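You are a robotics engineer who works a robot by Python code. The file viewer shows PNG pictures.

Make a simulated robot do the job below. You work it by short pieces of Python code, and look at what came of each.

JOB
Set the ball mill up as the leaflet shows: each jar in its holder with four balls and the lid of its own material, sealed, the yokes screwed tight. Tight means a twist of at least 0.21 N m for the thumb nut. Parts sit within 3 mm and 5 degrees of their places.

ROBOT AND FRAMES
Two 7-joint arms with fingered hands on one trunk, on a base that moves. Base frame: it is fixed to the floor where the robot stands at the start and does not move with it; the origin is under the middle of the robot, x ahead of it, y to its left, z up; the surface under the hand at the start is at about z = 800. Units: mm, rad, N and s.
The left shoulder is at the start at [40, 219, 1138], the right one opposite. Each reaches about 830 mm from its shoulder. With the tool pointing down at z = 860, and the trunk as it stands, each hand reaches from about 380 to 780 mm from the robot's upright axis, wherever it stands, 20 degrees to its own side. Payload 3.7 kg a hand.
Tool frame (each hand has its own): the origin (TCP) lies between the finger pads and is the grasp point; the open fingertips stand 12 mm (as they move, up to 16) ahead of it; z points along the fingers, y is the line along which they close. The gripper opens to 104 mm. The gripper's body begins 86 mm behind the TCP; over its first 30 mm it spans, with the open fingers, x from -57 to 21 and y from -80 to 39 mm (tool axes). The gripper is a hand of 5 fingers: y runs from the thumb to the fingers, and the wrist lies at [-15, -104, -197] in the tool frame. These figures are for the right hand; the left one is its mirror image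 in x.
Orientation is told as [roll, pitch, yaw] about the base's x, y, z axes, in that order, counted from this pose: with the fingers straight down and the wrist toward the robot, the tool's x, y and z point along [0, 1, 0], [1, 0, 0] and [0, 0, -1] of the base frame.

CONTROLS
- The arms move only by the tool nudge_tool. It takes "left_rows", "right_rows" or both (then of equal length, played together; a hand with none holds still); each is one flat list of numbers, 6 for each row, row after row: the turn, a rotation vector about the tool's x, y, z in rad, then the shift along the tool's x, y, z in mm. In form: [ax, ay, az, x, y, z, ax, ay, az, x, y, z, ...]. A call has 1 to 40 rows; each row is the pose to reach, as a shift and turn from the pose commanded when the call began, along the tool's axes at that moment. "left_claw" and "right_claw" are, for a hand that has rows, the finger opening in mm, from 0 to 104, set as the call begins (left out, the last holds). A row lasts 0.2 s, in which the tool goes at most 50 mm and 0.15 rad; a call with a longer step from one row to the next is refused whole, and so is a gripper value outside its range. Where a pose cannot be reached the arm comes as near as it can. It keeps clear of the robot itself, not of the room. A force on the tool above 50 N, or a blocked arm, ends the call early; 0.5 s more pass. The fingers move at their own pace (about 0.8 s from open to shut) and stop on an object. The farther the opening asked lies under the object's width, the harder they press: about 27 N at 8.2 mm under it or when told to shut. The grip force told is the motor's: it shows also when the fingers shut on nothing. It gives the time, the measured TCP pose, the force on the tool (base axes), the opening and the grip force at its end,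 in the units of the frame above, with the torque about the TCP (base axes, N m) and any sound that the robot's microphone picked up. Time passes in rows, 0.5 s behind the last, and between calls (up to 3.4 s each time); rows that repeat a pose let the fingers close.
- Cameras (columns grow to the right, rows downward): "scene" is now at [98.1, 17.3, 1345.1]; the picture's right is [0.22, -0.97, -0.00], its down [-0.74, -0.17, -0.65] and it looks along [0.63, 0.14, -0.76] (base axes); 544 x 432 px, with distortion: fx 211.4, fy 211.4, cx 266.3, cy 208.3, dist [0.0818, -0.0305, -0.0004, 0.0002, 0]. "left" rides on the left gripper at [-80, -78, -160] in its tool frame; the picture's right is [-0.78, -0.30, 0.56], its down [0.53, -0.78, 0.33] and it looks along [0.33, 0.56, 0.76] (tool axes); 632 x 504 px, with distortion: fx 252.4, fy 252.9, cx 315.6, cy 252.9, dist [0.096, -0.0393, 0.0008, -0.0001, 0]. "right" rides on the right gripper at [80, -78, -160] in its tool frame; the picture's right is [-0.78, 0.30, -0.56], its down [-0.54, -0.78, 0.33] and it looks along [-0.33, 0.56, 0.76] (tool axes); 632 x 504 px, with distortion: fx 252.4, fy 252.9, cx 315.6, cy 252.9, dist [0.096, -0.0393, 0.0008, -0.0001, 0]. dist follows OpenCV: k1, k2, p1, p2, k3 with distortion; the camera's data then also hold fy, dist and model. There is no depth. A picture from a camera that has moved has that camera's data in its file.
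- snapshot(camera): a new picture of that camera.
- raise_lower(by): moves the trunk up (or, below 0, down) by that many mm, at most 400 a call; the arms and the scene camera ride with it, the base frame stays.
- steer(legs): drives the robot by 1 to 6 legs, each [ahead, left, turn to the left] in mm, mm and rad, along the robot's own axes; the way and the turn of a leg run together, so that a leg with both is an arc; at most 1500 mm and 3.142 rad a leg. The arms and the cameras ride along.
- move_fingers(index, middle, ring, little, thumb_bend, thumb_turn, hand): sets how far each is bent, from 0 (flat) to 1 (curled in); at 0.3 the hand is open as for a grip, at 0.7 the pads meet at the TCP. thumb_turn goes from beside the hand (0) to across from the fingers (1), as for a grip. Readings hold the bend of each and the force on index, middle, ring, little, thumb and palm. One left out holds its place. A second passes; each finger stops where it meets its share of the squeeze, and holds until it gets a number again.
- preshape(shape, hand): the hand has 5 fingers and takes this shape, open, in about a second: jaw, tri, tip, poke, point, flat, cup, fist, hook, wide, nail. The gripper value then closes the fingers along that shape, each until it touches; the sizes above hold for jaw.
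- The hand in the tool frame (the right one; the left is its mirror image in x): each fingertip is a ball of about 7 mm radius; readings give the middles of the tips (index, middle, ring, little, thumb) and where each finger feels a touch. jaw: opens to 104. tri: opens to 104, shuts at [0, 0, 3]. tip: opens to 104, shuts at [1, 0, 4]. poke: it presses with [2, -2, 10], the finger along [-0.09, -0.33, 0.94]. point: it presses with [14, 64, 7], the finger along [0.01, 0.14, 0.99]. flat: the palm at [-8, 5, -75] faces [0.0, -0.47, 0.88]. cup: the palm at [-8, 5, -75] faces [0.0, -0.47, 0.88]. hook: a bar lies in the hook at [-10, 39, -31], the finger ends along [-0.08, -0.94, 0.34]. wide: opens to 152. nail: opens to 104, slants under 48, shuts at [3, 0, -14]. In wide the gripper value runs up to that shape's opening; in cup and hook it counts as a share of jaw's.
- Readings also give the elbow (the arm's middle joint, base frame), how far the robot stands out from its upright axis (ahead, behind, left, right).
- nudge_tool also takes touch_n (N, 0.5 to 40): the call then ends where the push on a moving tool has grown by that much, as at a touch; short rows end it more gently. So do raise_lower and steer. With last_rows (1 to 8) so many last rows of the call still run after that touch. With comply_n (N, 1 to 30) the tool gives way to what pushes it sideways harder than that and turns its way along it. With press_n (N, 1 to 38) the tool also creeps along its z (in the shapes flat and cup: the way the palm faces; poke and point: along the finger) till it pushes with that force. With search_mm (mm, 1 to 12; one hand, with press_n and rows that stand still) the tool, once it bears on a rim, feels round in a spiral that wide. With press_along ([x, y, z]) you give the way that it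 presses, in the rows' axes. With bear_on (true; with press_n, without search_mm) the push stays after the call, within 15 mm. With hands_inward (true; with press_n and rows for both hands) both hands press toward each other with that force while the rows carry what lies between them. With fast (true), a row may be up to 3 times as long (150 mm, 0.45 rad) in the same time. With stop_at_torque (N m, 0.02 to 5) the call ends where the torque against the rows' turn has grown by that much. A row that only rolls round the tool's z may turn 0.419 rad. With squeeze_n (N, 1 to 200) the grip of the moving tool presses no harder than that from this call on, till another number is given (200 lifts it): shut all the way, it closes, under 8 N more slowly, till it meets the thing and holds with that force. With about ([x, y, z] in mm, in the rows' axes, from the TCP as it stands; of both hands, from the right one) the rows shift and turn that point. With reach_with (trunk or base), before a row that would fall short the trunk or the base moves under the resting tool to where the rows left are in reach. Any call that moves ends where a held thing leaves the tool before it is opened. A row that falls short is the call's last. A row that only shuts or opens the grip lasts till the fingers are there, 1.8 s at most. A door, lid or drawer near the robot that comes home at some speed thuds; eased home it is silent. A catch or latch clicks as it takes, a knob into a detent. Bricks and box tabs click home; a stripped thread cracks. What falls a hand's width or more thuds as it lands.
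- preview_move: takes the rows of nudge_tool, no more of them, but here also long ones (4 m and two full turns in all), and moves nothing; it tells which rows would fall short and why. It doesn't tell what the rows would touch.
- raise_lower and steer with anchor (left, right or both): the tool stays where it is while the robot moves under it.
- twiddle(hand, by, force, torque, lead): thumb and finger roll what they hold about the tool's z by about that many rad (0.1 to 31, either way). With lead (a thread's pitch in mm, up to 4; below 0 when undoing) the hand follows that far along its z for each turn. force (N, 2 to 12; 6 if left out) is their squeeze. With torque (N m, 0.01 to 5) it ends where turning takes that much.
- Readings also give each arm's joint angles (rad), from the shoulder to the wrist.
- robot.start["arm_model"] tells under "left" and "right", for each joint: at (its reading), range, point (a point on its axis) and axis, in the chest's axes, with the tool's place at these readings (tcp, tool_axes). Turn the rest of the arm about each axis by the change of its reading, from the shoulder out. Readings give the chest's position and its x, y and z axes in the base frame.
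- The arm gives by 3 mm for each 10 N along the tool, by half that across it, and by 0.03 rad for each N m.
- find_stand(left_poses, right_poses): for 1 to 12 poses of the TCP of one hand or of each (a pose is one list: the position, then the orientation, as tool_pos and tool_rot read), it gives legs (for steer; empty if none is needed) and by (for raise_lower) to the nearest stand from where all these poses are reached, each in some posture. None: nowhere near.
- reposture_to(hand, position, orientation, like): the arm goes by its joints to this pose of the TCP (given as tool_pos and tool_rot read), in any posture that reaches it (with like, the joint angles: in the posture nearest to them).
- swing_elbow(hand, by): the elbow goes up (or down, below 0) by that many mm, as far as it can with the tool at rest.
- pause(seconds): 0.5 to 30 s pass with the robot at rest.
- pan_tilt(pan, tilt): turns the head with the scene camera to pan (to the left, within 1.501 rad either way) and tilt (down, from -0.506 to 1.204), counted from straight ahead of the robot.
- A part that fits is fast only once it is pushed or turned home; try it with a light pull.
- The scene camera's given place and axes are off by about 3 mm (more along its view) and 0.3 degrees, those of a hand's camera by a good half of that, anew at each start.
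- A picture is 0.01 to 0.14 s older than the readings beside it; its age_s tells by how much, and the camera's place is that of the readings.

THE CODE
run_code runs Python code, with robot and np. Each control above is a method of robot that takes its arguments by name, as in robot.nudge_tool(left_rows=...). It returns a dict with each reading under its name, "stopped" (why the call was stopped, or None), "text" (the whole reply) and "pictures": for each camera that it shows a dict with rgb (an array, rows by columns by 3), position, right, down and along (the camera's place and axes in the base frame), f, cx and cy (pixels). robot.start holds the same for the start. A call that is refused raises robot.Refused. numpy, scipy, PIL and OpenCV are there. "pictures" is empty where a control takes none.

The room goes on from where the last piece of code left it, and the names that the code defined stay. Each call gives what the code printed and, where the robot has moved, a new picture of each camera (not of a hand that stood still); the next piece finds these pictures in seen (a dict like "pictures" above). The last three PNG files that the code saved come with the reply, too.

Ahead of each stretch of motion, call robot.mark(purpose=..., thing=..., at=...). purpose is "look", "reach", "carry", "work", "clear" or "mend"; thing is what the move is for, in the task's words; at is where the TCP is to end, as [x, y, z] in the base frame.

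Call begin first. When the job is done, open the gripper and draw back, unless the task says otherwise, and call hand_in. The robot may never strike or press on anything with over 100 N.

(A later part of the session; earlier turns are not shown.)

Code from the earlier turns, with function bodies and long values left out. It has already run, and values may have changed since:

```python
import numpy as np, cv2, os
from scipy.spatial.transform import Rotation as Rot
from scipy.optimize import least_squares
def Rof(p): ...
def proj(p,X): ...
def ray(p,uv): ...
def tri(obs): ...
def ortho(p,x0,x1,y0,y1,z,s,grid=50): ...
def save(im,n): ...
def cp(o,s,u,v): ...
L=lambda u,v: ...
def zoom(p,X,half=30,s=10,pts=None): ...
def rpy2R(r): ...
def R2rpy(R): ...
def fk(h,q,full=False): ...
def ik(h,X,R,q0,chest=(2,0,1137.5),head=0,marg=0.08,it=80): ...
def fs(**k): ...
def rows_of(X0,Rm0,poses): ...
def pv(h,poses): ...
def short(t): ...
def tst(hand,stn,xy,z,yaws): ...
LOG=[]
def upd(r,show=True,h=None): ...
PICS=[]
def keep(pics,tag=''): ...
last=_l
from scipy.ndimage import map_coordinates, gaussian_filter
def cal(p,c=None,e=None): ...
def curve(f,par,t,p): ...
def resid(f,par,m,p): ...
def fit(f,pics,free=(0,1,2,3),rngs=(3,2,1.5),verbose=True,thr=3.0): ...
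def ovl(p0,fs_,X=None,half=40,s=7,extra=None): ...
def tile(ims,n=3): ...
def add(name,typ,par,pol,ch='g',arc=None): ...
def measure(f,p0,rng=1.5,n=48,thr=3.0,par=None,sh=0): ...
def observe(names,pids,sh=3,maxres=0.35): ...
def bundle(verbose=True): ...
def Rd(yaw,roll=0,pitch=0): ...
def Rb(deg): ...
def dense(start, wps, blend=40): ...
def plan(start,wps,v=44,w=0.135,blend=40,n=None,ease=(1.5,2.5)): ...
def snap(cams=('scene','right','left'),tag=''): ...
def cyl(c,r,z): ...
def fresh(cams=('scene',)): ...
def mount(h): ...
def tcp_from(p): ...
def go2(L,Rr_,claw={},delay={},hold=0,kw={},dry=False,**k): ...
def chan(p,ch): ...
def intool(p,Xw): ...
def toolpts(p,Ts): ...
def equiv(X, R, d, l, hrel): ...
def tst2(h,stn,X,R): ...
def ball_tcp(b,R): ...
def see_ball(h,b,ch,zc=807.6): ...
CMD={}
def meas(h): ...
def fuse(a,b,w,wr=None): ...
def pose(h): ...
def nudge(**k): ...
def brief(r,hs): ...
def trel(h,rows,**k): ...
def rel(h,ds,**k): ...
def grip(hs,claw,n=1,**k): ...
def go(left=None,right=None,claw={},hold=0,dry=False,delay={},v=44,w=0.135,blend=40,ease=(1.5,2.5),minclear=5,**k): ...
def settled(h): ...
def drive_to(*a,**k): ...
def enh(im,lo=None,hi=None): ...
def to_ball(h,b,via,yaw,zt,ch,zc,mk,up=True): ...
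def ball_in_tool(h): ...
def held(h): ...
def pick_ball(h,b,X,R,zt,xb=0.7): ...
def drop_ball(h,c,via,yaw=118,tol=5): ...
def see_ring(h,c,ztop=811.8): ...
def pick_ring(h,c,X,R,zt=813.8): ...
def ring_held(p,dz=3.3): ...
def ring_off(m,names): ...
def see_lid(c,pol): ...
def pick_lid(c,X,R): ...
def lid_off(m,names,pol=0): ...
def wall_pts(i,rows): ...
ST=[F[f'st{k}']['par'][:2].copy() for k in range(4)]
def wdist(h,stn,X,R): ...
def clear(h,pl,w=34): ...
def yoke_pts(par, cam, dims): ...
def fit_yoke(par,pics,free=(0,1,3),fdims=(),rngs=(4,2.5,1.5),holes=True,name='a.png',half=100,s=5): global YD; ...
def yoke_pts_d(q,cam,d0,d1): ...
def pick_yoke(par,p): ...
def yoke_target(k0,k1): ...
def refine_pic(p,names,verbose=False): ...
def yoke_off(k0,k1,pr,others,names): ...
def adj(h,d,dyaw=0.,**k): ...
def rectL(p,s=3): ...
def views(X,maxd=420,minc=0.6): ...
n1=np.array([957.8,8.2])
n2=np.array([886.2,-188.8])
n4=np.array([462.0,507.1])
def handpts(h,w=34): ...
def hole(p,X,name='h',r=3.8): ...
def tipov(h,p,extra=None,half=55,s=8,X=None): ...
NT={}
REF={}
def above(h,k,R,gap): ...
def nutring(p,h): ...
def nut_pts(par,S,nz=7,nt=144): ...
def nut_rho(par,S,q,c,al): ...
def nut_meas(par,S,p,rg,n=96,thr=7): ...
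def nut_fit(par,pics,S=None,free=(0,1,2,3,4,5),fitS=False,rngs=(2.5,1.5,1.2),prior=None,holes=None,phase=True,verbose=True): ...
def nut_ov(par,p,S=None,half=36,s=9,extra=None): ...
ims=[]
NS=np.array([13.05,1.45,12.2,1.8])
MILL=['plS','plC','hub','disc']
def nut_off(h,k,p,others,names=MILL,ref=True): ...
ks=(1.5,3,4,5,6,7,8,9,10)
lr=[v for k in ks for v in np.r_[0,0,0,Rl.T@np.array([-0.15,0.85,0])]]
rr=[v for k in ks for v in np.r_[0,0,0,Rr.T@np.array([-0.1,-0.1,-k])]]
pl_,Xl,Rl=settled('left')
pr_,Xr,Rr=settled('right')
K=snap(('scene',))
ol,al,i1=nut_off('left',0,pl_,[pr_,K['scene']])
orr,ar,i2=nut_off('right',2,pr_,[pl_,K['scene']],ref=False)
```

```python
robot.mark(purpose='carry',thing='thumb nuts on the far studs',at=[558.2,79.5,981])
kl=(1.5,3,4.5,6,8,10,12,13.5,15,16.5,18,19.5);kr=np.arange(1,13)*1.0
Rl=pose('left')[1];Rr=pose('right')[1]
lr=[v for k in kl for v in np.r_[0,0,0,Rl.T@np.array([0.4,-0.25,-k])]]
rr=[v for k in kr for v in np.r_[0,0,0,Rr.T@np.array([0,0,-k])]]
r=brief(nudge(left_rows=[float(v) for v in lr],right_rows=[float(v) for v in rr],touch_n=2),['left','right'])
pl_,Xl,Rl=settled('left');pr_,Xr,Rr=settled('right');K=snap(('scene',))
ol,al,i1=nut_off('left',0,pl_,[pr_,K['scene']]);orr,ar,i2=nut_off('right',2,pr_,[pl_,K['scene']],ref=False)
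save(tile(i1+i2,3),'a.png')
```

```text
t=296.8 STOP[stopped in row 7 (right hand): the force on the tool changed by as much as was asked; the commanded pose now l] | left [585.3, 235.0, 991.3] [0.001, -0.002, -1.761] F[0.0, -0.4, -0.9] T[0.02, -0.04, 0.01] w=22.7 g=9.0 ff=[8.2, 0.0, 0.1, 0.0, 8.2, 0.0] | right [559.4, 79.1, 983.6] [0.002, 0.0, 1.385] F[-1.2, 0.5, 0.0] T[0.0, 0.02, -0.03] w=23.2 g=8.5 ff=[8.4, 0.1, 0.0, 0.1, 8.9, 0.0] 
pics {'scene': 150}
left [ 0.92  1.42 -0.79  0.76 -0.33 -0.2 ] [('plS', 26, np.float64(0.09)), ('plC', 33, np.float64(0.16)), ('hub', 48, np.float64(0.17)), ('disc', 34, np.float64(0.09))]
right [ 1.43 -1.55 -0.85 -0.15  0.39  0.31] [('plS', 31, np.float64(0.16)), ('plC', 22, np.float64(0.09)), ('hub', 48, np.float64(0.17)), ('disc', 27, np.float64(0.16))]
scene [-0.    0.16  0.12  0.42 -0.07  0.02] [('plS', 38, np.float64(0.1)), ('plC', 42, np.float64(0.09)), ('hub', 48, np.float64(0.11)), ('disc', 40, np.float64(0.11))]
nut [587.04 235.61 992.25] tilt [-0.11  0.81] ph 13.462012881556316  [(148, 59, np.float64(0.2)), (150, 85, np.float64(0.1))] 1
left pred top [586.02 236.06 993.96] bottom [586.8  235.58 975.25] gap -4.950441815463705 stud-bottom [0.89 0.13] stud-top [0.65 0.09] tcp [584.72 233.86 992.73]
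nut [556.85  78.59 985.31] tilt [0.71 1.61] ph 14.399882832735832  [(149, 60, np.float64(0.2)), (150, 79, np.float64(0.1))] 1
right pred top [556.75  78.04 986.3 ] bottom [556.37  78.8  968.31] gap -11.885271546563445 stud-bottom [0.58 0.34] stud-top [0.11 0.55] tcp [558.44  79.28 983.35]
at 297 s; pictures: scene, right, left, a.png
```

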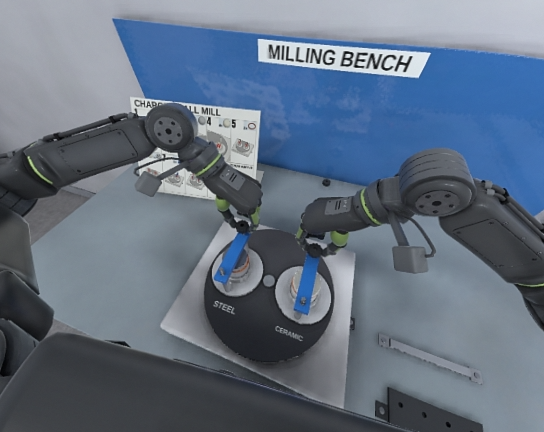

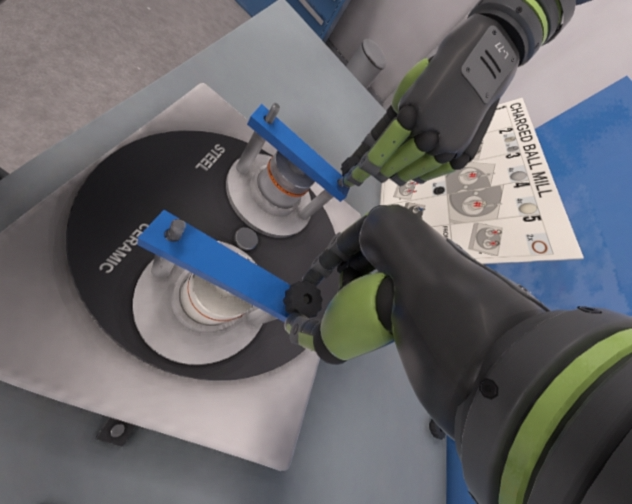

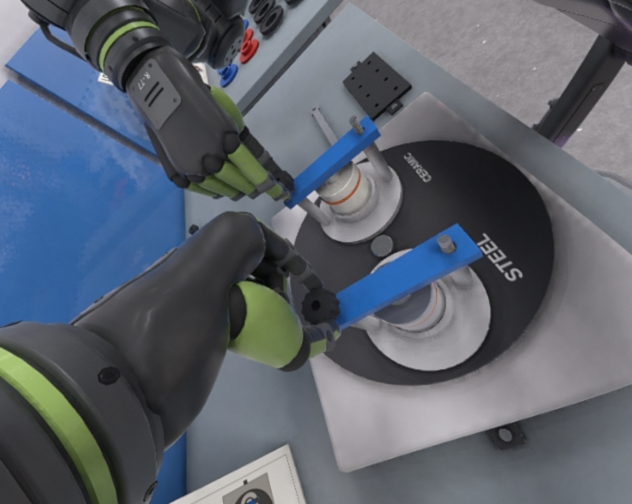

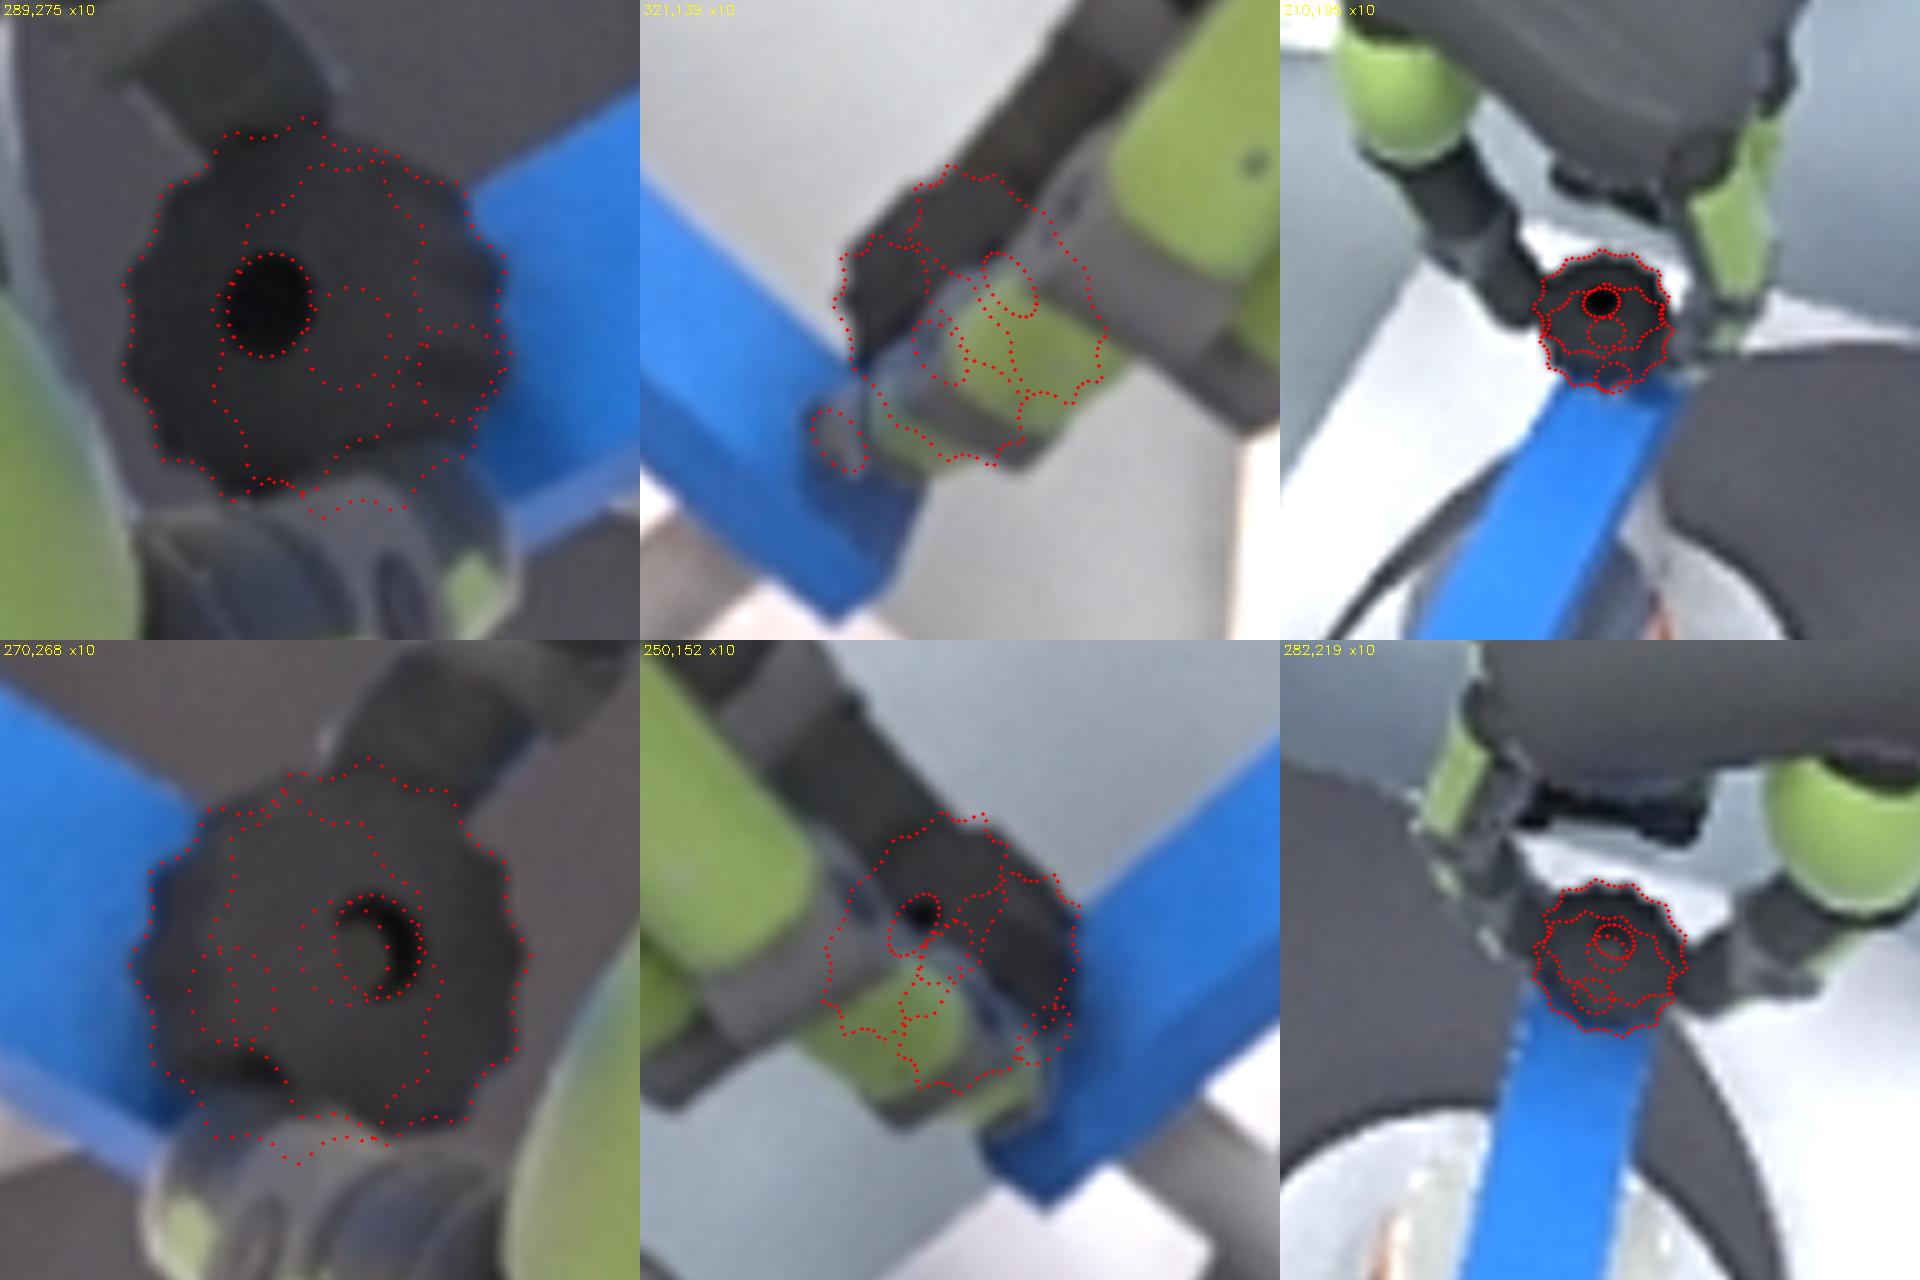

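```python
r=rel('left',[[0.3,0,-k] for k in(2,4,5.5,6.5,7.5,8.5,9.5,10.5)],touch_n=2.5)
print(r['stopped'])
pl_,Xl,Rl=settled('left');pr_,Xr,Rr=settled('right');K=snap(('scene',))
ol,al,i1=nut_off('left',0,pl_,[pr_,K['scene']]);orr,ar,i2=nut_off('right',2,pr_,[pl_,K['scene']],ref=False)
print(last['right_wrist_force'],last['left_wrist_force'])
```

```text
t=299.0 STOP[stopped in row 8 (left hand): the force on the tool changed by as much as was asked; the commanded pose now li] | left [584.5, 235.1, 983.3] [0.001, -0.002, -1.761] F[0.2, 0.9, 0.6] T[0.0, 0.0, -0.01] w=22.7 g=8.4 ff=[8.6, 0.0, 0.1, 0.0, 8.7, 0.0] 
stopped in row 8 (left hand): the force on the tool changed by as much as was asked; the commanded pose now lies on the row's line, as far along as the tool got
pics {'scene': 153}
left [ 0.34 -1.56 -4.68 -0.51 -0.34 -0.5 ] [('plS', 23, np.float64(0.08)), ('plC', 35, np.float64(0.28)), ('hub', 48, np.float64(0.19)), ('disc', 30, np.float64(0.12))]
right [ 1.48 -1.73 -0.75 -0.01  0.35  0.38] [('plS', 29, np.float64(0.1)), ('plC', 22, np.float64(0.1)), ('hub', 48, np.float64(0.23)), ('disc', 29, np.float64(0.13))]
scene [-0.03  0.23  0.02  0.38 -0.05  0.21] [('plS', 38, np.float64(0.09)), ('plC', 42, np.float64(0.09)), ('hub', 48, np.float64(0.08)), ('disc', 41, np.float64(0.11))]
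nut [587.72 236.   984.61] tilt [0.49 1.87] ph 12.766181878111182  [(151, 57, np.float64(0.19)), (153, 82, np.float64(0.2))] 1
left pred top [586.84 236.19 985.82] bottom [587.16 236.15 967.62] gap -12.582880848691389 stud-bottom [ 0.53 -0.44] stud-top [-0.03 -0.3 ] tcp [586.59 234.17 983.04]
nut [556.81  78.52 985.39] tilt [0.81 1.35] ph 14.154656509179317  [(152, 59, np.float64(0.19)), (153, 83, np.float64(0.11))] 1
right pred top [556.79  78.13 986.3 ] bottom [556.41  78.76 968.39] gap -11.808057793945522 stud-bottom [0.54 0.38] stud-top [0.14 0.62] tcp [558.46  79.33 983.34]
[-1.2, -0.4, 0.4] [0.2, 0.9, 0.6]
at 299 s; pictures: scene, left
```

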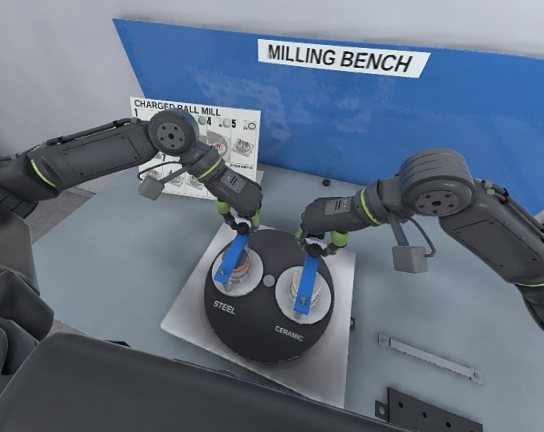

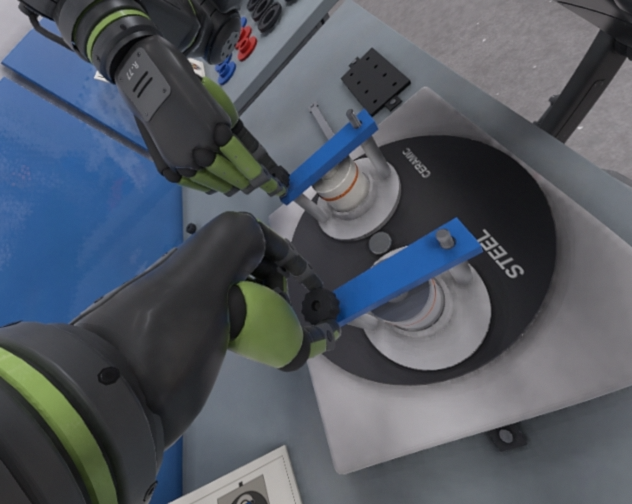

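```python
def twid(h,**k):
    r=robot.twiddle(hand=h,**k);upd(r,h=h);CMD.pop(h,None);print(last[h+'_fingertips']);return r
robot.mark(purpose='work',thing='thumb nut for the ceramic yoke, far stud',at=[558.4,79.3,978])
r=twid('right',by=6.3,lead=1.25,torque=0.1,force=6)
def nut_on(k,z0,pics,names=MILL,tips={}):
    for q in pics:
        refine_pic(q,names)
        if q['cam']!='scene' and np.linalg.norm(tcp_from(q)[0][:2]-ST[k])<15:
            ft=np.array(last[q['cam']+'_fingertips']);q['tips']=[ft[0],ft[4]]
    use=[q for q in pics if q['cam']=='scene' or 'tips' in q]
    pr=lambda a:np.r_[(a[:2]-ST[k])/0.5,a[3:5]/0.02]
    a,_=nut_fit(np.r_[ST[k],z0,0,0,0],use,prior=pr,holes=[],rngs=(3.5,2,1.5,1.2))
    return a,[nut_ov(a,o,half=32,s=10) for o in pics]
pr_,Xr,Rr=settled('right');K=snap(('scene','left'))
a,ims=nut_on(2,984,[pr_,K['left'],K['scene']]);save(tile(ims,3),'a.png')
```

```text
t=319.5 stopped=None
 right: [558.8, 80.0, 983.7] [0.002, 0.002, 1.385] F[-0.4, 0.4, -0.3] T[0.01, -0.01, 0.0] w=27.9 g=0.1 ff=[0.0, 0.0, 0.0, 0.0, 0.0, 0.1] ['fingers rolled: 6.37', 'strokes: 10']
[[8.2, 19.8, 4.0], [-8.4, -1.7, -51.2], [-24.6, -6.6, -58.6], [-36.9, -6.6, -65.3], [-6.2, -21.5, 3.4]]
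pics {'scene': 155, 'left': 156}
nut [557.    78.88 983.25] tilt [-0.12  0.13] ph 11.49838674540305  [(154, 63, np.float64(0.2)), (155, 87, np.float64(0.1))] 0
at 319 s; pictures: scene, right, a.png
```

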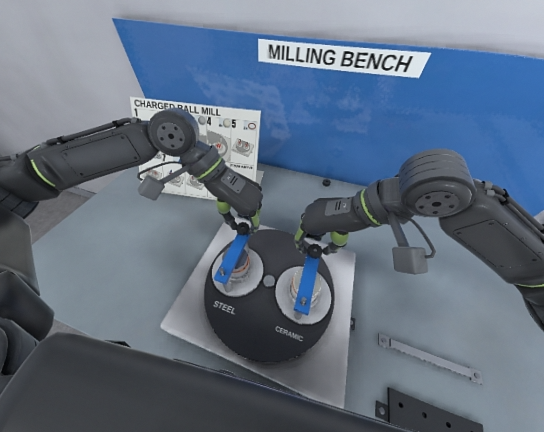

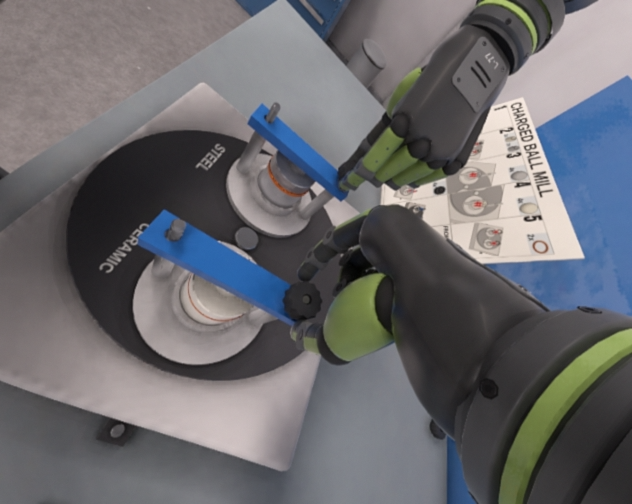

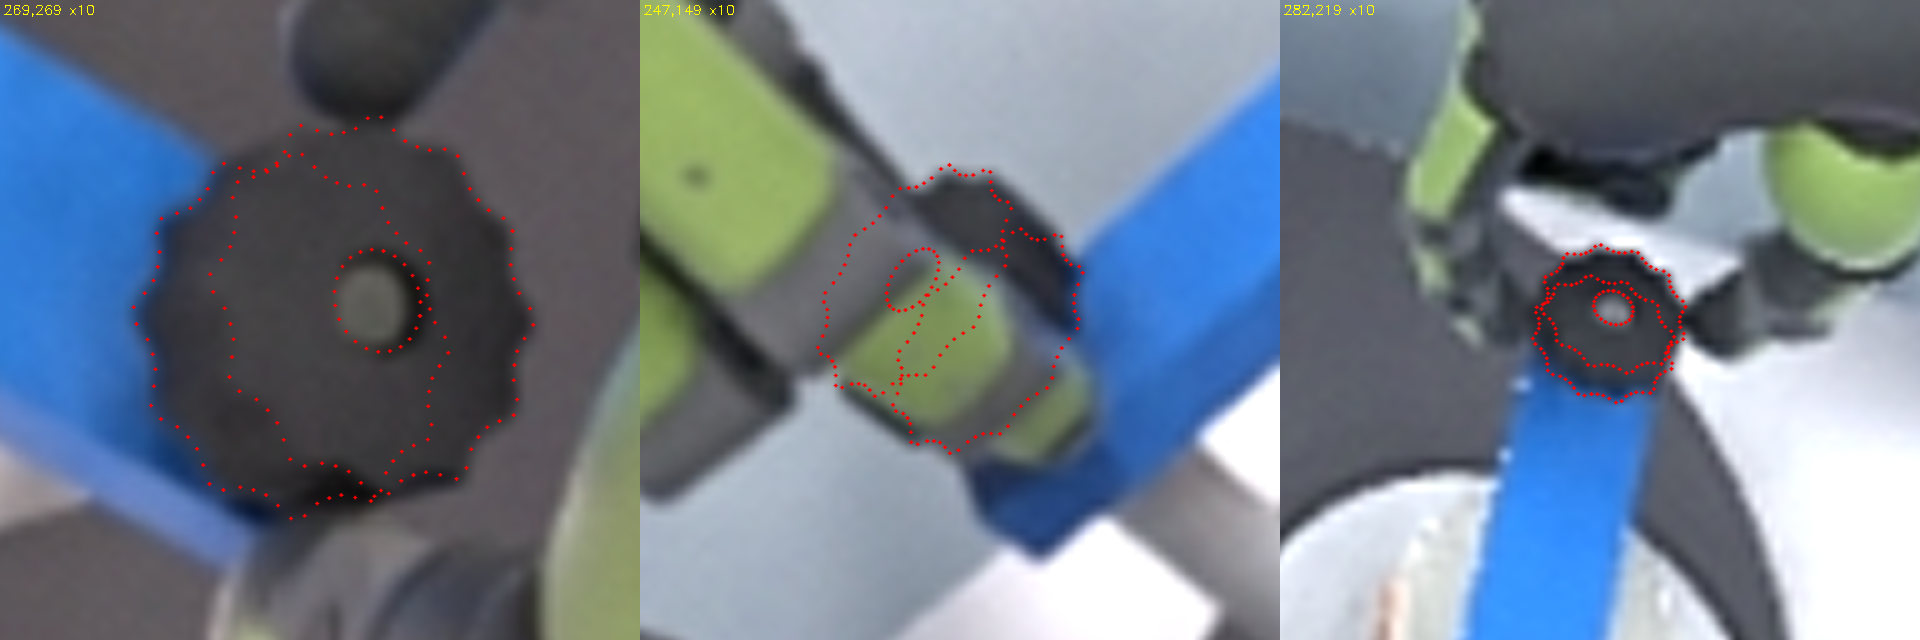

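```python
rel('right',[[0,0,-2]])
r=twid('right',by=19,lead=1.5,torque=0.1,force=6)
pr_,Xr,Rr=settled('right');K=snap(('scene','left'))
a,ims=nut_on(2,980,[pr_,K['left'],K['scene']]);save(tile(ims,3),'a.png')
```

```text
t=320.0 | right [558.1, 78.7, 979.6] [0.003, 0.002, 1.385] F[0.3, 0.5, 0.2] T[-0.01, 0.0, 0.04] w=30.3 g=0.2 ff=[0.0, 0.0, 0.1, 0.1, 0.0, 0.1] 
t=378.1 stopped=the twist at the wrist rose to the torque asked for
 right: [558.9, 78.1, 977.1] [0.002, 0.002, 0.876] F[0.3, -0.7, -0.3] T[0.0, 0.0, 0.01] w=34.8 g=0.1 ff=[0.1, 0.1, 0.0, 0.0, 0.0, 0.0] ['fingers rolled: 13.736', 'strokes: 22', 'stopped: the twist at the wrist rose to the torque asked for']
[[-0.2, 24.4, 4.8], [-9.2, -4.2, -47.4], [-25.2, -6.5, -56.3], [-35.4, -7.8, -61.4], [-1.1, -24.8, 2.9]]
pics {'scene': 158, 'left': 159}
nut [556.55  78.77 980.77] tilt [0.27 2.28] ph 17.192686208458085  [(157, 72, np.float64(0.2)), (158, 96, np.float64(0.11))] 0
at 378 s; pictures: scene, right, a.png
```

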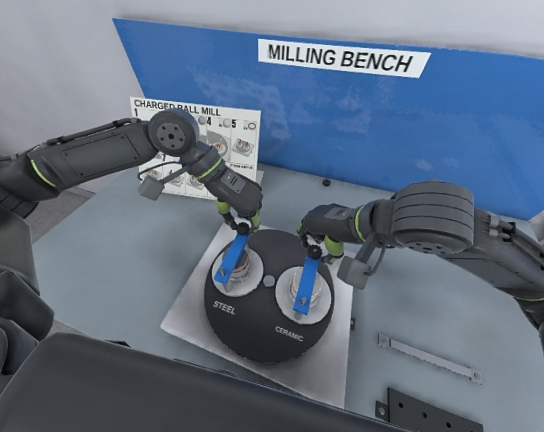

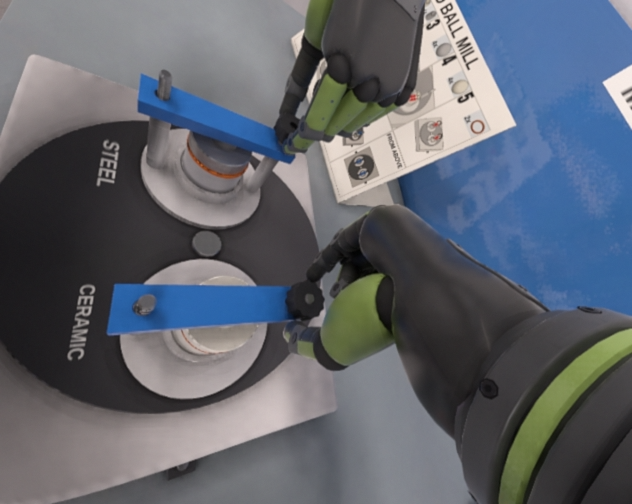

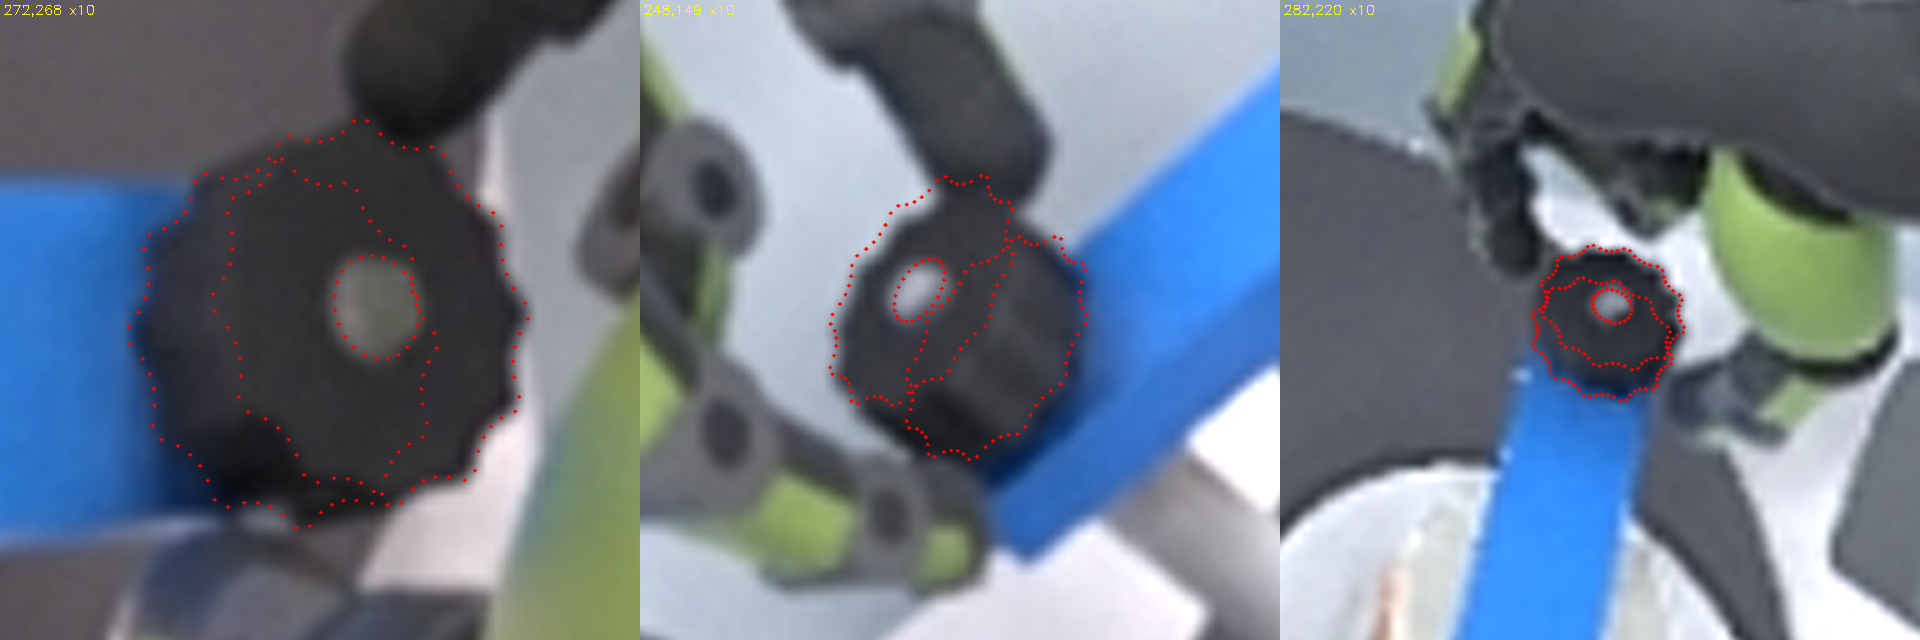

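```python
print(r['text'])
X,R=pose('right')
for a_ in(0.2,0.3,0.4,0.5,0.6,0.8):
    print(a_,robot.preview_move(right_rows=[0,0,a_,0,0,0])['text'][:150])
for q in(pr_,K['left'],K['scene']):refine_pic(q,MILL)
c=(ST[2]+ST[3])/2;d=ST[3]-ST[2]
par=fit_yoke(np.r_[c,962.5,np.arctan2(d[1],d[0]),0,0],[pr_,K['left'],K['scene']],free=(0,1,2,3,4),rngs=(3,2,1.5,1.2),half=90,s=5)
```

```text
time_s: 378.1
left_tool_pos: [584.7, 235.1, 983.2]
left_tool_rot: [0.001, -0.004, -1.761]
left_wrist_force: [2.4, 0.9, 0.7]
left_mean force: [1.68, 1.5, 0.26]
left_torque: [0.0, 0.0, -0.05]
left_width: 23.4
left_gripper_force: 8.7
left_shape: tip
left_bend: [0.62, 1.0, 1.0, 1.0, 0.59, 1.0]
left_finger forces: [6.9, 0.0, 0.0, 0.0, 9.0, 0.0]
left_fingertips: [[-1.5, 18.1, 4.5], [7.8, -2.1, -59.3], [25.2, -4.1, -65.2], [36.4, -4.6, -70.5], [-0.7, -21.7, 3.0]]
left_touch: [[-1.3, 12.4, 4.1], -, -, -, [-1.2, -15.3, 3.0]]
left_joint angles: [1.351, 0.995, -1.218, 2.126, 1.913, -1.232, -0.609]
left_elbow: [489.3, 592.5, 1125.4]
right_tool_pos: [558.9, 78.1, 977.1]
right_tool_rot: [0.002, 0.002, 0.876]
right_wrist_force: [0.3, -0.7, -0.3]
right_mean force: [-0.13, 0.34, -0.11]
right_torque: [0.0, 0.0, 0.01]
right_width: 34.8
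right_gripper_force: 0.1
right_shape: tip
right_bend: [0.57, 0.93, 0.95, 0.96, 0.56, 1.0]
right_finger forces: [0.1, 0.1, 0.0, 0.0, 0.0, 0.0]
right_fingertips: [[-0.2, 24.4, 4.8], [-9.2, -4.2, -47.4], [-25.2, -6.5, -56.3], [-35.4, -7.8, -61.4], [-1.1, -24.8, 2.9]]
right_joint angles: [1.063, 0.592, -0.962, 2.409, 1.089, -1.566, 0.618]
right_elbow: [488.0, -266.4, 1033.6]
trunk travel left (down, up): [-394.0, 77.0]
robot x, y, heading: [232.5, 134.8, -0.067]
stands out: [425.0, 347.0, 546.0, 456.0]
chest position: [233.6, 134.6, 1156.1]
chest axes: [[0.9976, -0.0692, -0.002], [0.0692, 0.9976, -0.0009], [0.0021, 0.0008, 1.0]]
head pan, tilt: [0.223, 0.862]
fingers rolled: 13.736
strokes: 22
stopped: the twist at the wrist rose to the torque asked for
0.2 every row is in reach
right fingertips at the last pose, as now bent (base frame): [[576.0, 94.0, 973.0], [560.0, 70.0, 1024.0], [567.0, 55.0, 1033.0]
0.3 every row is in reach
right fingertips at the last pose, as now bent (base frame): [[578.0, 92.0, 973.0], [559.0, 70.0, 1024.0], [565.0, 55.0, 1033.0]
0.4 every row is in reach
right fingertips at the last pose, as now bent (base frame): [[579.0, 90.0, 973.0], [558.0, 70.0, 1024.0], [563.0, 54.0, 1033.0]
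0.5 every row is in reach
right fingertips at the last pose, as now bent (base frame): [[580.0, 88.0, 973.0], [557.0, 70.0, 1024.0], [560.0, 54.0, 1033.0]
0.6 every row is in reach
right fingertips at the last pose, as now bent (base frame): [[581.0, 86.0, 973.0], [556.0, 70.0, 1024.0], [557.0, 53.0, 1033.0]
0.8 every row is in reach
right fingertips at the last pose, as now bent (base frame): [[581.0, 81.0, 973.0], [554.0, 70.0, 1024.0], [552.0, 54.0, 1033.0]
yoke [506.96  89.07 962.46] [168.79   0.03   0.  ] dims [127.4  25.9  10.6   4.7] n [70, 104, 93] res 0.19
at 378 s; pictures: scene, a.png
```

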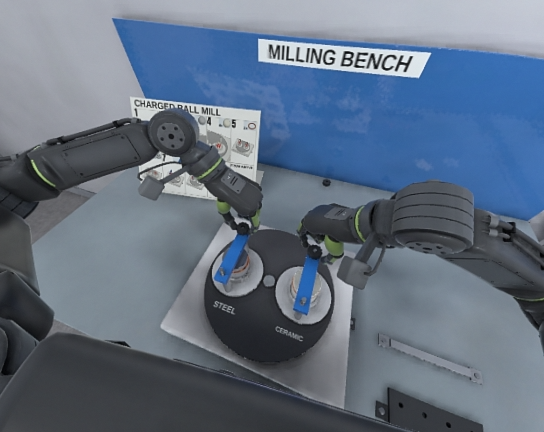

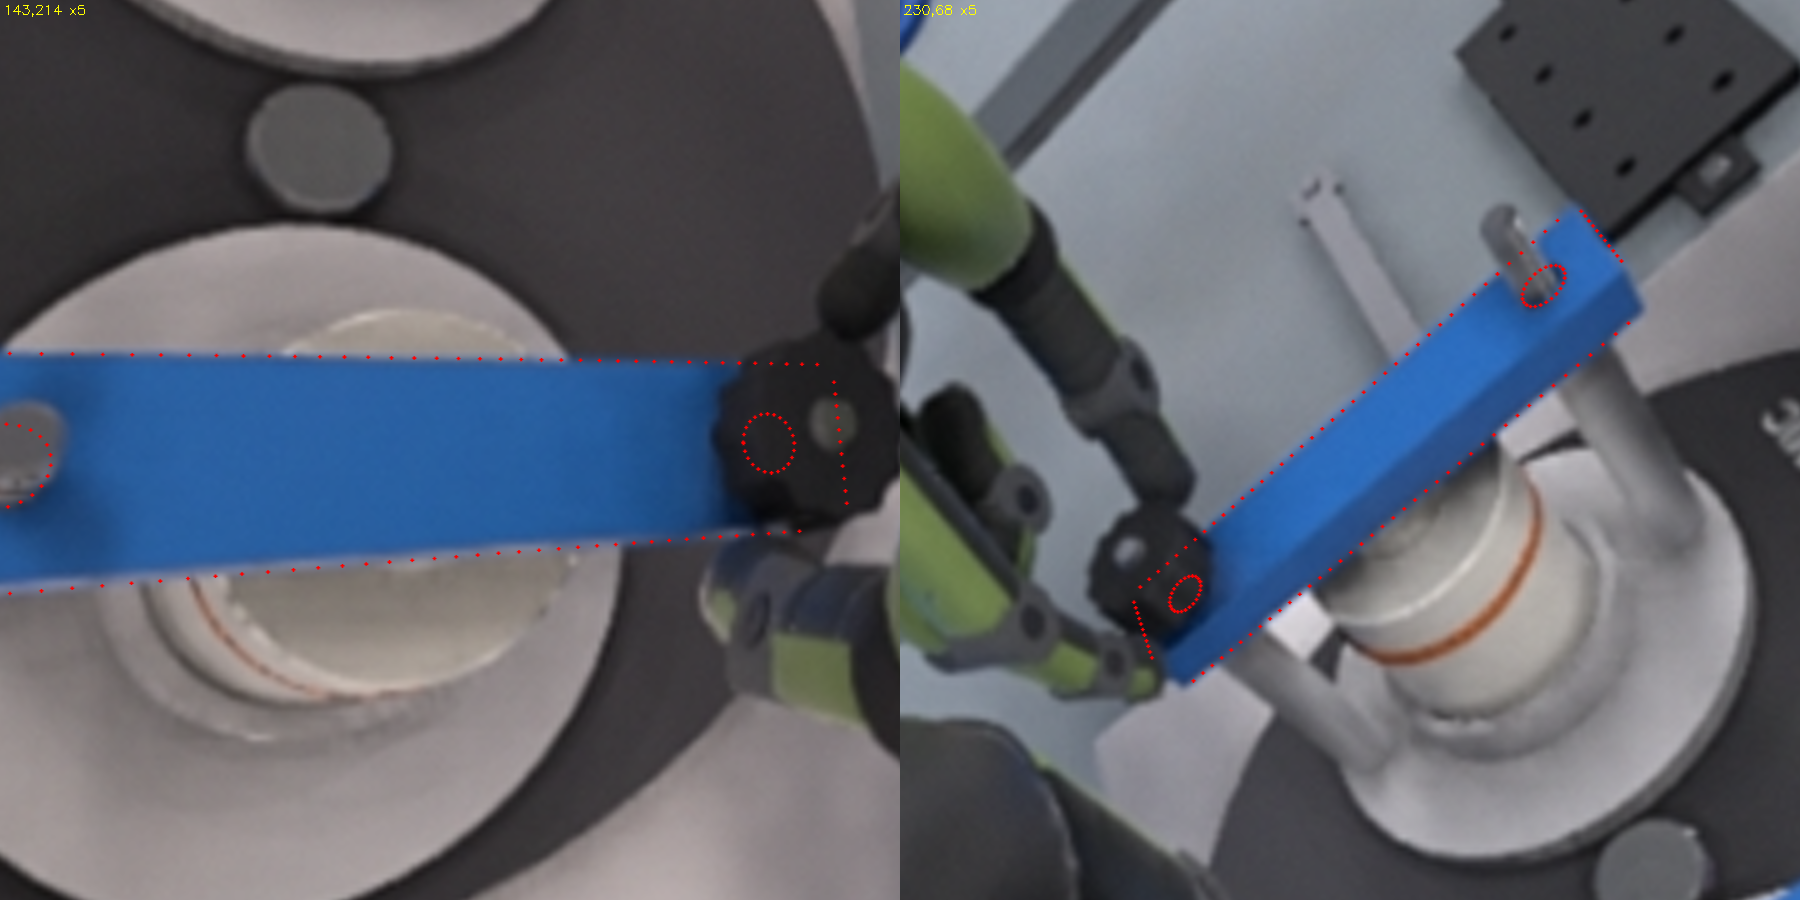

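```python
print(intool(pr_,a[:3]),intool(pr_,np.r_[ST[2],980.2]))
def stud_in_tool(p,k):
    # stud top in the tool frame, from the hand's own camera (no mill refinement needed)
    g=dict(name='top',type='circle',par=np.r_[ST[k],980.2,4.],pol=-1,ch='g',arc=None)
    fit(g,[p],free=(0,1,3),rngs=(3,2,1.5,1.2),thr=2)
    q=cal(p);return g['par'][:3]
s=stud_in_tool(pr_,2);print(intool(pr_,s))
```

```text
[-0.32 -1.27 -1.99] [-0.39 -0.72 -1.41]
top [556.81  78.8  980.2    3.98] [(157, 48, 0.1)]
[-0.5  -1.07 -1.41]
at 378 s; pictures: none, as the robot has not moved
```

```python
def intool2(p,X):
    q=cal(p);q0=cal(p,e=np.zeros(6))
    return intool(p,q0['position']+Rof(q0).T@Rof(q)@(np.array(X)-q['position']))
ax=intool2(pr_,s);print(ax)
grip(['right'],0,squeeze_n=20)
print(last['right_fingertips'],last['right_touch'])
T0=np.array(last['right_torque'])
r=trel('right',[[0,0,0.04*i,0,0,0] for i in range(1,16)],stop_at_torque=0.27,about=[float(ax[0]),float(ax[1]),0.])
print(r['stopped']);print(last['right_fingertips'],last['right_touch'])
for i in range(4):
    q=robot.snapshot(camera='right');print(q.get('right_torque'))
```

```text
[ 0.43 -1.24 -2.49]
t=379.4 | right [558.4, 77.8, 977.2] [0.001, 0.001, 0.872] F[1.8, -2.4, -0.3] T[0.01, -0.05, -0.05] w=27.0 g=20.1 ff=[14.7, 0.1, 0.0, 0.1, 15.5, 0.1] 
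[[6.5, 17.2, 4.5], [-8.2, -3.2, -53.5], [-24.9, -7.1, -61.2], [-35.6, -7.4, -66.3], [-0.2, -20.3, 1.6]] [[3.1, 13.3, 4.5], None, None, None, [2.1, -15.2, 1.4]]
t=381.5 STOP[stopped in row 6 (right hand): the torque grew by the amount asked; the commanded pose is now the measured one] | right [555.0, 82.8, 977.8] [0.009, 0.0, 0.678] F[-1.5, 2.7, 0.5] T[0.03, 0.02, 0.22] w=22.0 g=20.2 ff=[18.0, 0.0, 0.1, 0.1, 14.3, 0.0] 
stopped in row 6 (right hand): the torque grew by the amount asked; the commanded pose is now the measured one
[[-0.4, 15.8, 3.1], [-7.4, -2.5, -58.8], [-25.1, -4.4, -64.8], [-37.4, -5.5, -69.7], [1.3, -19.3, 2.0]] [[-2.1, 12.4, 3.0], None, None, None, [0.4, -14.5, 1.9]]
None
None
None
None
at 381 s; pictures: scene, right
```

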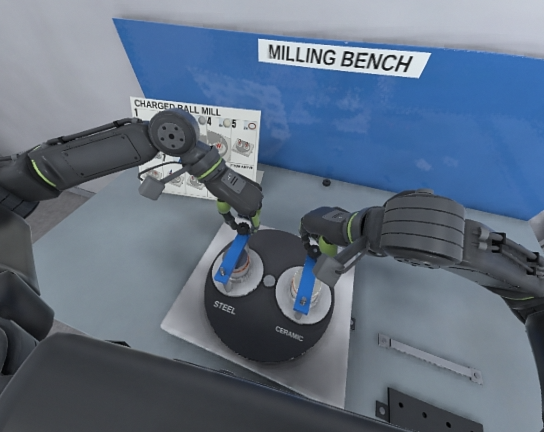

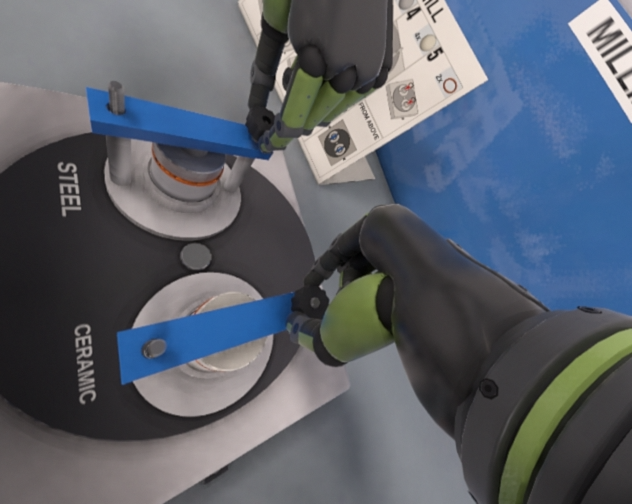

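```python
print(r['text'])
print([j['range'] for j in robot.start['arm_model']['right']['joints']] if 'joints' in robot.start['arm_model']['right'] else robot.start['arm_model']['right'])
pr_,Xr,Rr=settled('right');refine_pic(pr_,MILL,True)
s=stud_in_tool(pr_,2);print(intool2(pr_,s))
T=np.array([l['right_torque'] for l in LOG if 'right_torque' in l and l['right_gripper_force']<1][-60:]);print(T.mean(0),T.std(0))
```

```text
time_s: 381.5
left_tool_pos: [584.6, 235.3, 983.1]
left_tool_rot: [0.001, -0.004, -1.761]
left_wrist_force: [0.5, 1.6, 0.2]
left_torque: [0.0, 0.01, -0.02]
left_width: 23.9
left_gripper_force: 8.4
left_shape: tip
left_bend: [0.62, 1.0, 1.0, 1.0, 0.59, 1.0]
left_finger forces: [7.4, 0.1, 0.0, 0.1, 8.9, 0.0]
left_fingertips: [[0.4, 16.2, 4.3], [7.8, -2.1, -59.3], [25.2, -4.1, -65.2], [36.4, -4.6, -70.5], [-0.1, -20.5, 1.6]]
left_touch: [[-0.8, 11.9, 3.6], -, -, -, [0.0, -14.4, 2.5]]
left_joint angles: [1.353, 0.993, -1.22, 2.126, 1.913, -1.234, -0.607]
left_elbow: [487.3, 592.1, 1124.1]
right_tool_pos: [555.0, 82.8, 977.8]
right_tool_rot: [0.009, 0.0, 0.678]
right_wrist_force: [-1.5, 2.7, 0.5]
right_torque: [0.03, 0.02, 0.22]
right_width: 22.0
right_gripper_force: 20.2
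right_shape: tip
right_bend: [0.63, 1.0, 1.0, 1.0, 0.59, 1.0]
right_finger forces: [18.0, 0.0, 0.1, 0.1, 14.3, 0.0]
right_fingertips: [[-0.4, 15.8, 3.1], [-7.4, -2.5, -58.8], [-25.1, -4.4, -64.8], [-37.4, -5.5, -69.7], [1.3, -19.3, 2.0]]
right_touch: [[-2.1, 12.4, 3.0], -, -, -, [0.4, -14.5, 1.9]]
right_joint angles: [1.075, 0.534, -1.0, 2.452, 0.969, -1.686, 0.86]
right_elbow: [498.5, -252.9, 1032.2]
right joints allow a turn about the tool's z of: [1.745, -4.014]
trunk travel left (down, up): [-394.0, 77.0]
robot x, y, heading: [232.5, 134.8, -0.067]
stands out: [425.0, 348.0, 546.0, 438.0]
chest position: [233.5, 134.7, 1156.9]
chest axes: [[0.9976, -0.0693, -0.0017], [0.0693, 0.9976, -0.0014], [0.0018, 0.0013, 1.0]]
head pan, tilt: [0.223, 0.862]
stopped in row 6 (right hand): the torque grew by the amount asked; the commanded pose is now the measured one
{'at': [1.85755, 0.82694, -1.35315, 1.66086, -1.81514, 1.54165, -2.32932], 'range': [[-1.15192, 2.96706], [-0.40143, 2.56563], [-2.56563, 2.56563], [0.03491, 2.51327], [-2.86234, 2.86234], [-2.00713, 2.00713], [-3.00197, 3.00197]], 'point': [[37.9, -150.7, 0.6], [37.9, -219.2, 0.6], [99.7, -289.2, 19.0], [256.4, -439.4, 70.0], [323.5, -385.0, 111.4], [436.3, -240.7, 189.5], [469.5, -240.7, 145.7]], 'axis': [[0.0, -1.0, -0.0001], [0.2846, 0.0001, -0.9586], [0.6492, -0.7358, 0.1927], [-0.4302, -0.1462, 0.8908], [0.5664, 0.7246, 0.3925], [-0.5779, 0.6888, -0.4376], [0.6038, 0.0001, -0.7972]], 'slides': [False, False, False, False, False, False, False], 'tcp': [541.2, -225.6, -7.5], 'tool_axes': [[0.001, 1.0, 0.0009], [1.0, -0.001, 0.0024], [0.0024, 0.0009, -1.0]]}
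right [-1.46 -0.09  0.74 -0.5   0.41 -0.5 ] [('plS', 19, np.float64(0.16)), ('plC', 40, np.float64(0.06)), ('hub', 48, np.float64(0.17)), ('disc', 29, np.float64(0.14))]
top [556.97  78.91 980.2    4.09] [(160, 48, 0.19)]
[-4.8  -1.91 -3.14]
[-0. -0.  0.] [0.02 0.02 0.02]
at 381 s; pictures: none, as the robot has not moved
```

```python
rows=[[0,0,0.02*i,-min(3.0,1.0*i),0,0] for i in range(1,11)]
r=trel('right',rows,stop_at_torque=0.1)
print(last['right_fingertips'],last['right_touch'])
r=upd(robot.pause(seconds=0.5),h='right');print(last['right_mean force'])
pr_,Xr,Rr=settled('right');refine_pic(pr_,MILL,True)
s=stud_in_tool(pr_,2);print(intool2(pr_,s))
```

```text
t=384.5 STOP[stopped in row 8 (right hand): the torque grew by the amount asked; the commanded pose is now the measured one] | right [554.1, 84.5, 976.9] [0.013, 0.0, 0.539] F[-2.3, 1.7, 0.5] T[0.01, 0.03, 0.21] w=20.2 g=19.9 ff=[18.3, 0.0, 0.1, 0.1, 15.7, 0.1] 
[[1.3, 13.5, 2.5], [-7.4, -2.5, -58.8], [-25.1, -4.4, -64.8], [-37.4, -5.5, -69.7], [-1.1, -19.0, 3.0]] [[-0.3, 13.0, 2.5], None, None, None, [-1.3, -13.4, 2.3]]
t=385.0 stopped=None
 right: [554.1, 84.5, 976.9] [0.013, 0.0, 0.539] F[-2.8, 1.6, 0.9] T[0.01, 0.0, 0.2] w=20.2 g=19.7 ff=[17.9, 0.0, 0.0, 0.0, 15.7, 0.0] 
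[-2.35, 1.7, -0.11]
right [ 1.65 -0.7   0.53 -0.14 -0.44 -0.01] [('plS', 17, np.float64(0.18)), ('plC', 40, np.float64(0.09)), ('hub', 48, np.float64(0.21)), ('disc', 23, np.float64(0.08))]
top [556.7   78.77 980.2    4.08] [(161, 48, 0.11)]
[-6.01 -0.85 -3.63]
at 385 s; pictures: scene, right
```

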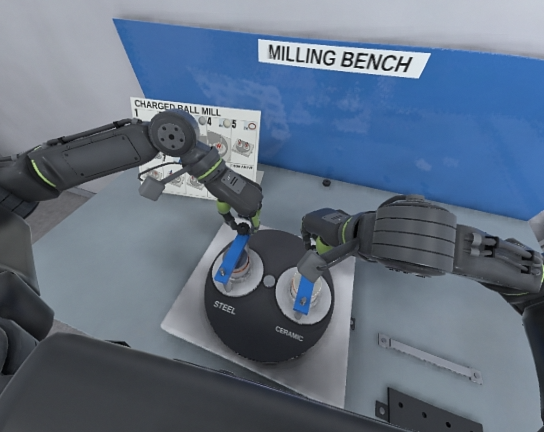

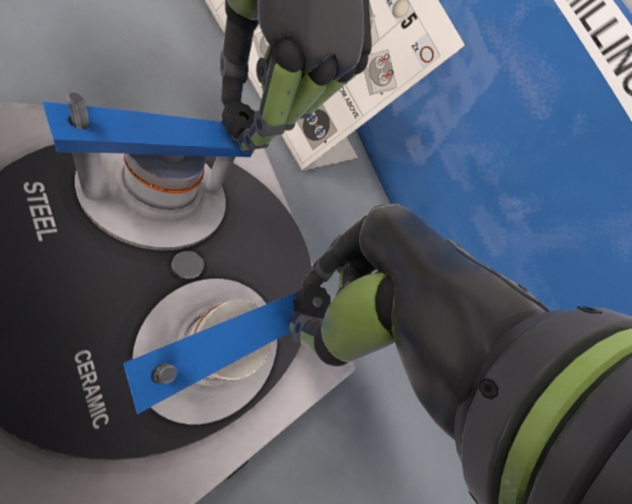

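```python
print(last['right_joint angles'])
K=snap(('scene','left'))
ims=[]
for i,tp in((157,[[-0.2,24.4,4.8],[-1.1,-24.8,2.9]]),(160,[[-0.4,15.8,3.1],[1.3,-19.3,2.0]]),(161,[[1.3,13.5,2.5],[-1.1,-19,3]])):
    p=PICS[i];p['tips']=tp
    a,_=nut_fit(np.r_[ST[2],980.3,0,0,0],[p],free=(0,1,5),holes=[],rngs=(2,1.5,1.2));ims.append(nut_ov(a,p,half=32,s=10))
for p in(PICS[159],K['left']):
    refine_pic(p,MILL);a,_=nut_fit(np.r_[ST[2],980.3,0,0,0],[p],free=(0,1,5),holes=[],rngs=(2,1.5,1.2));ims.append(nut_ov(a,p,half=32,s=10))
save(tile(ims,3),'a.png')
```

```text
[1.124, 0.508, -1.066, 2.473, 0.911, -1.754, 1.045]
pics {'scene': 162, 'left': 163}
nut [556.48  78.74 980.3 ] tilt [0. 0.] ph 17.618441348895306  [(157, 73, np.float64(0.21))] 0
nut [556.59  79.04 980.3 ] tilt [0. 0.] ph 16.931804023702455  [(160, 41, np.float64(0.19))] 0
nut [556.33  78.87 980.3 ] tilt [0. 0.] ph 16.129971271315164  [(161, 33, np.float64(0.2))] 0
nut [556.9   80.45 980.3 ] tilt [0. 0.] ph 17.575119045444517  [(159, 77, np.float64(0.2))] 0
nut [556.84  80.53 980.3 ] tilt [0. 0.] ph 16.281482543462932  [(163, 58, np.float64(0.19))] 0
at 385 s; pictures: a.png
```

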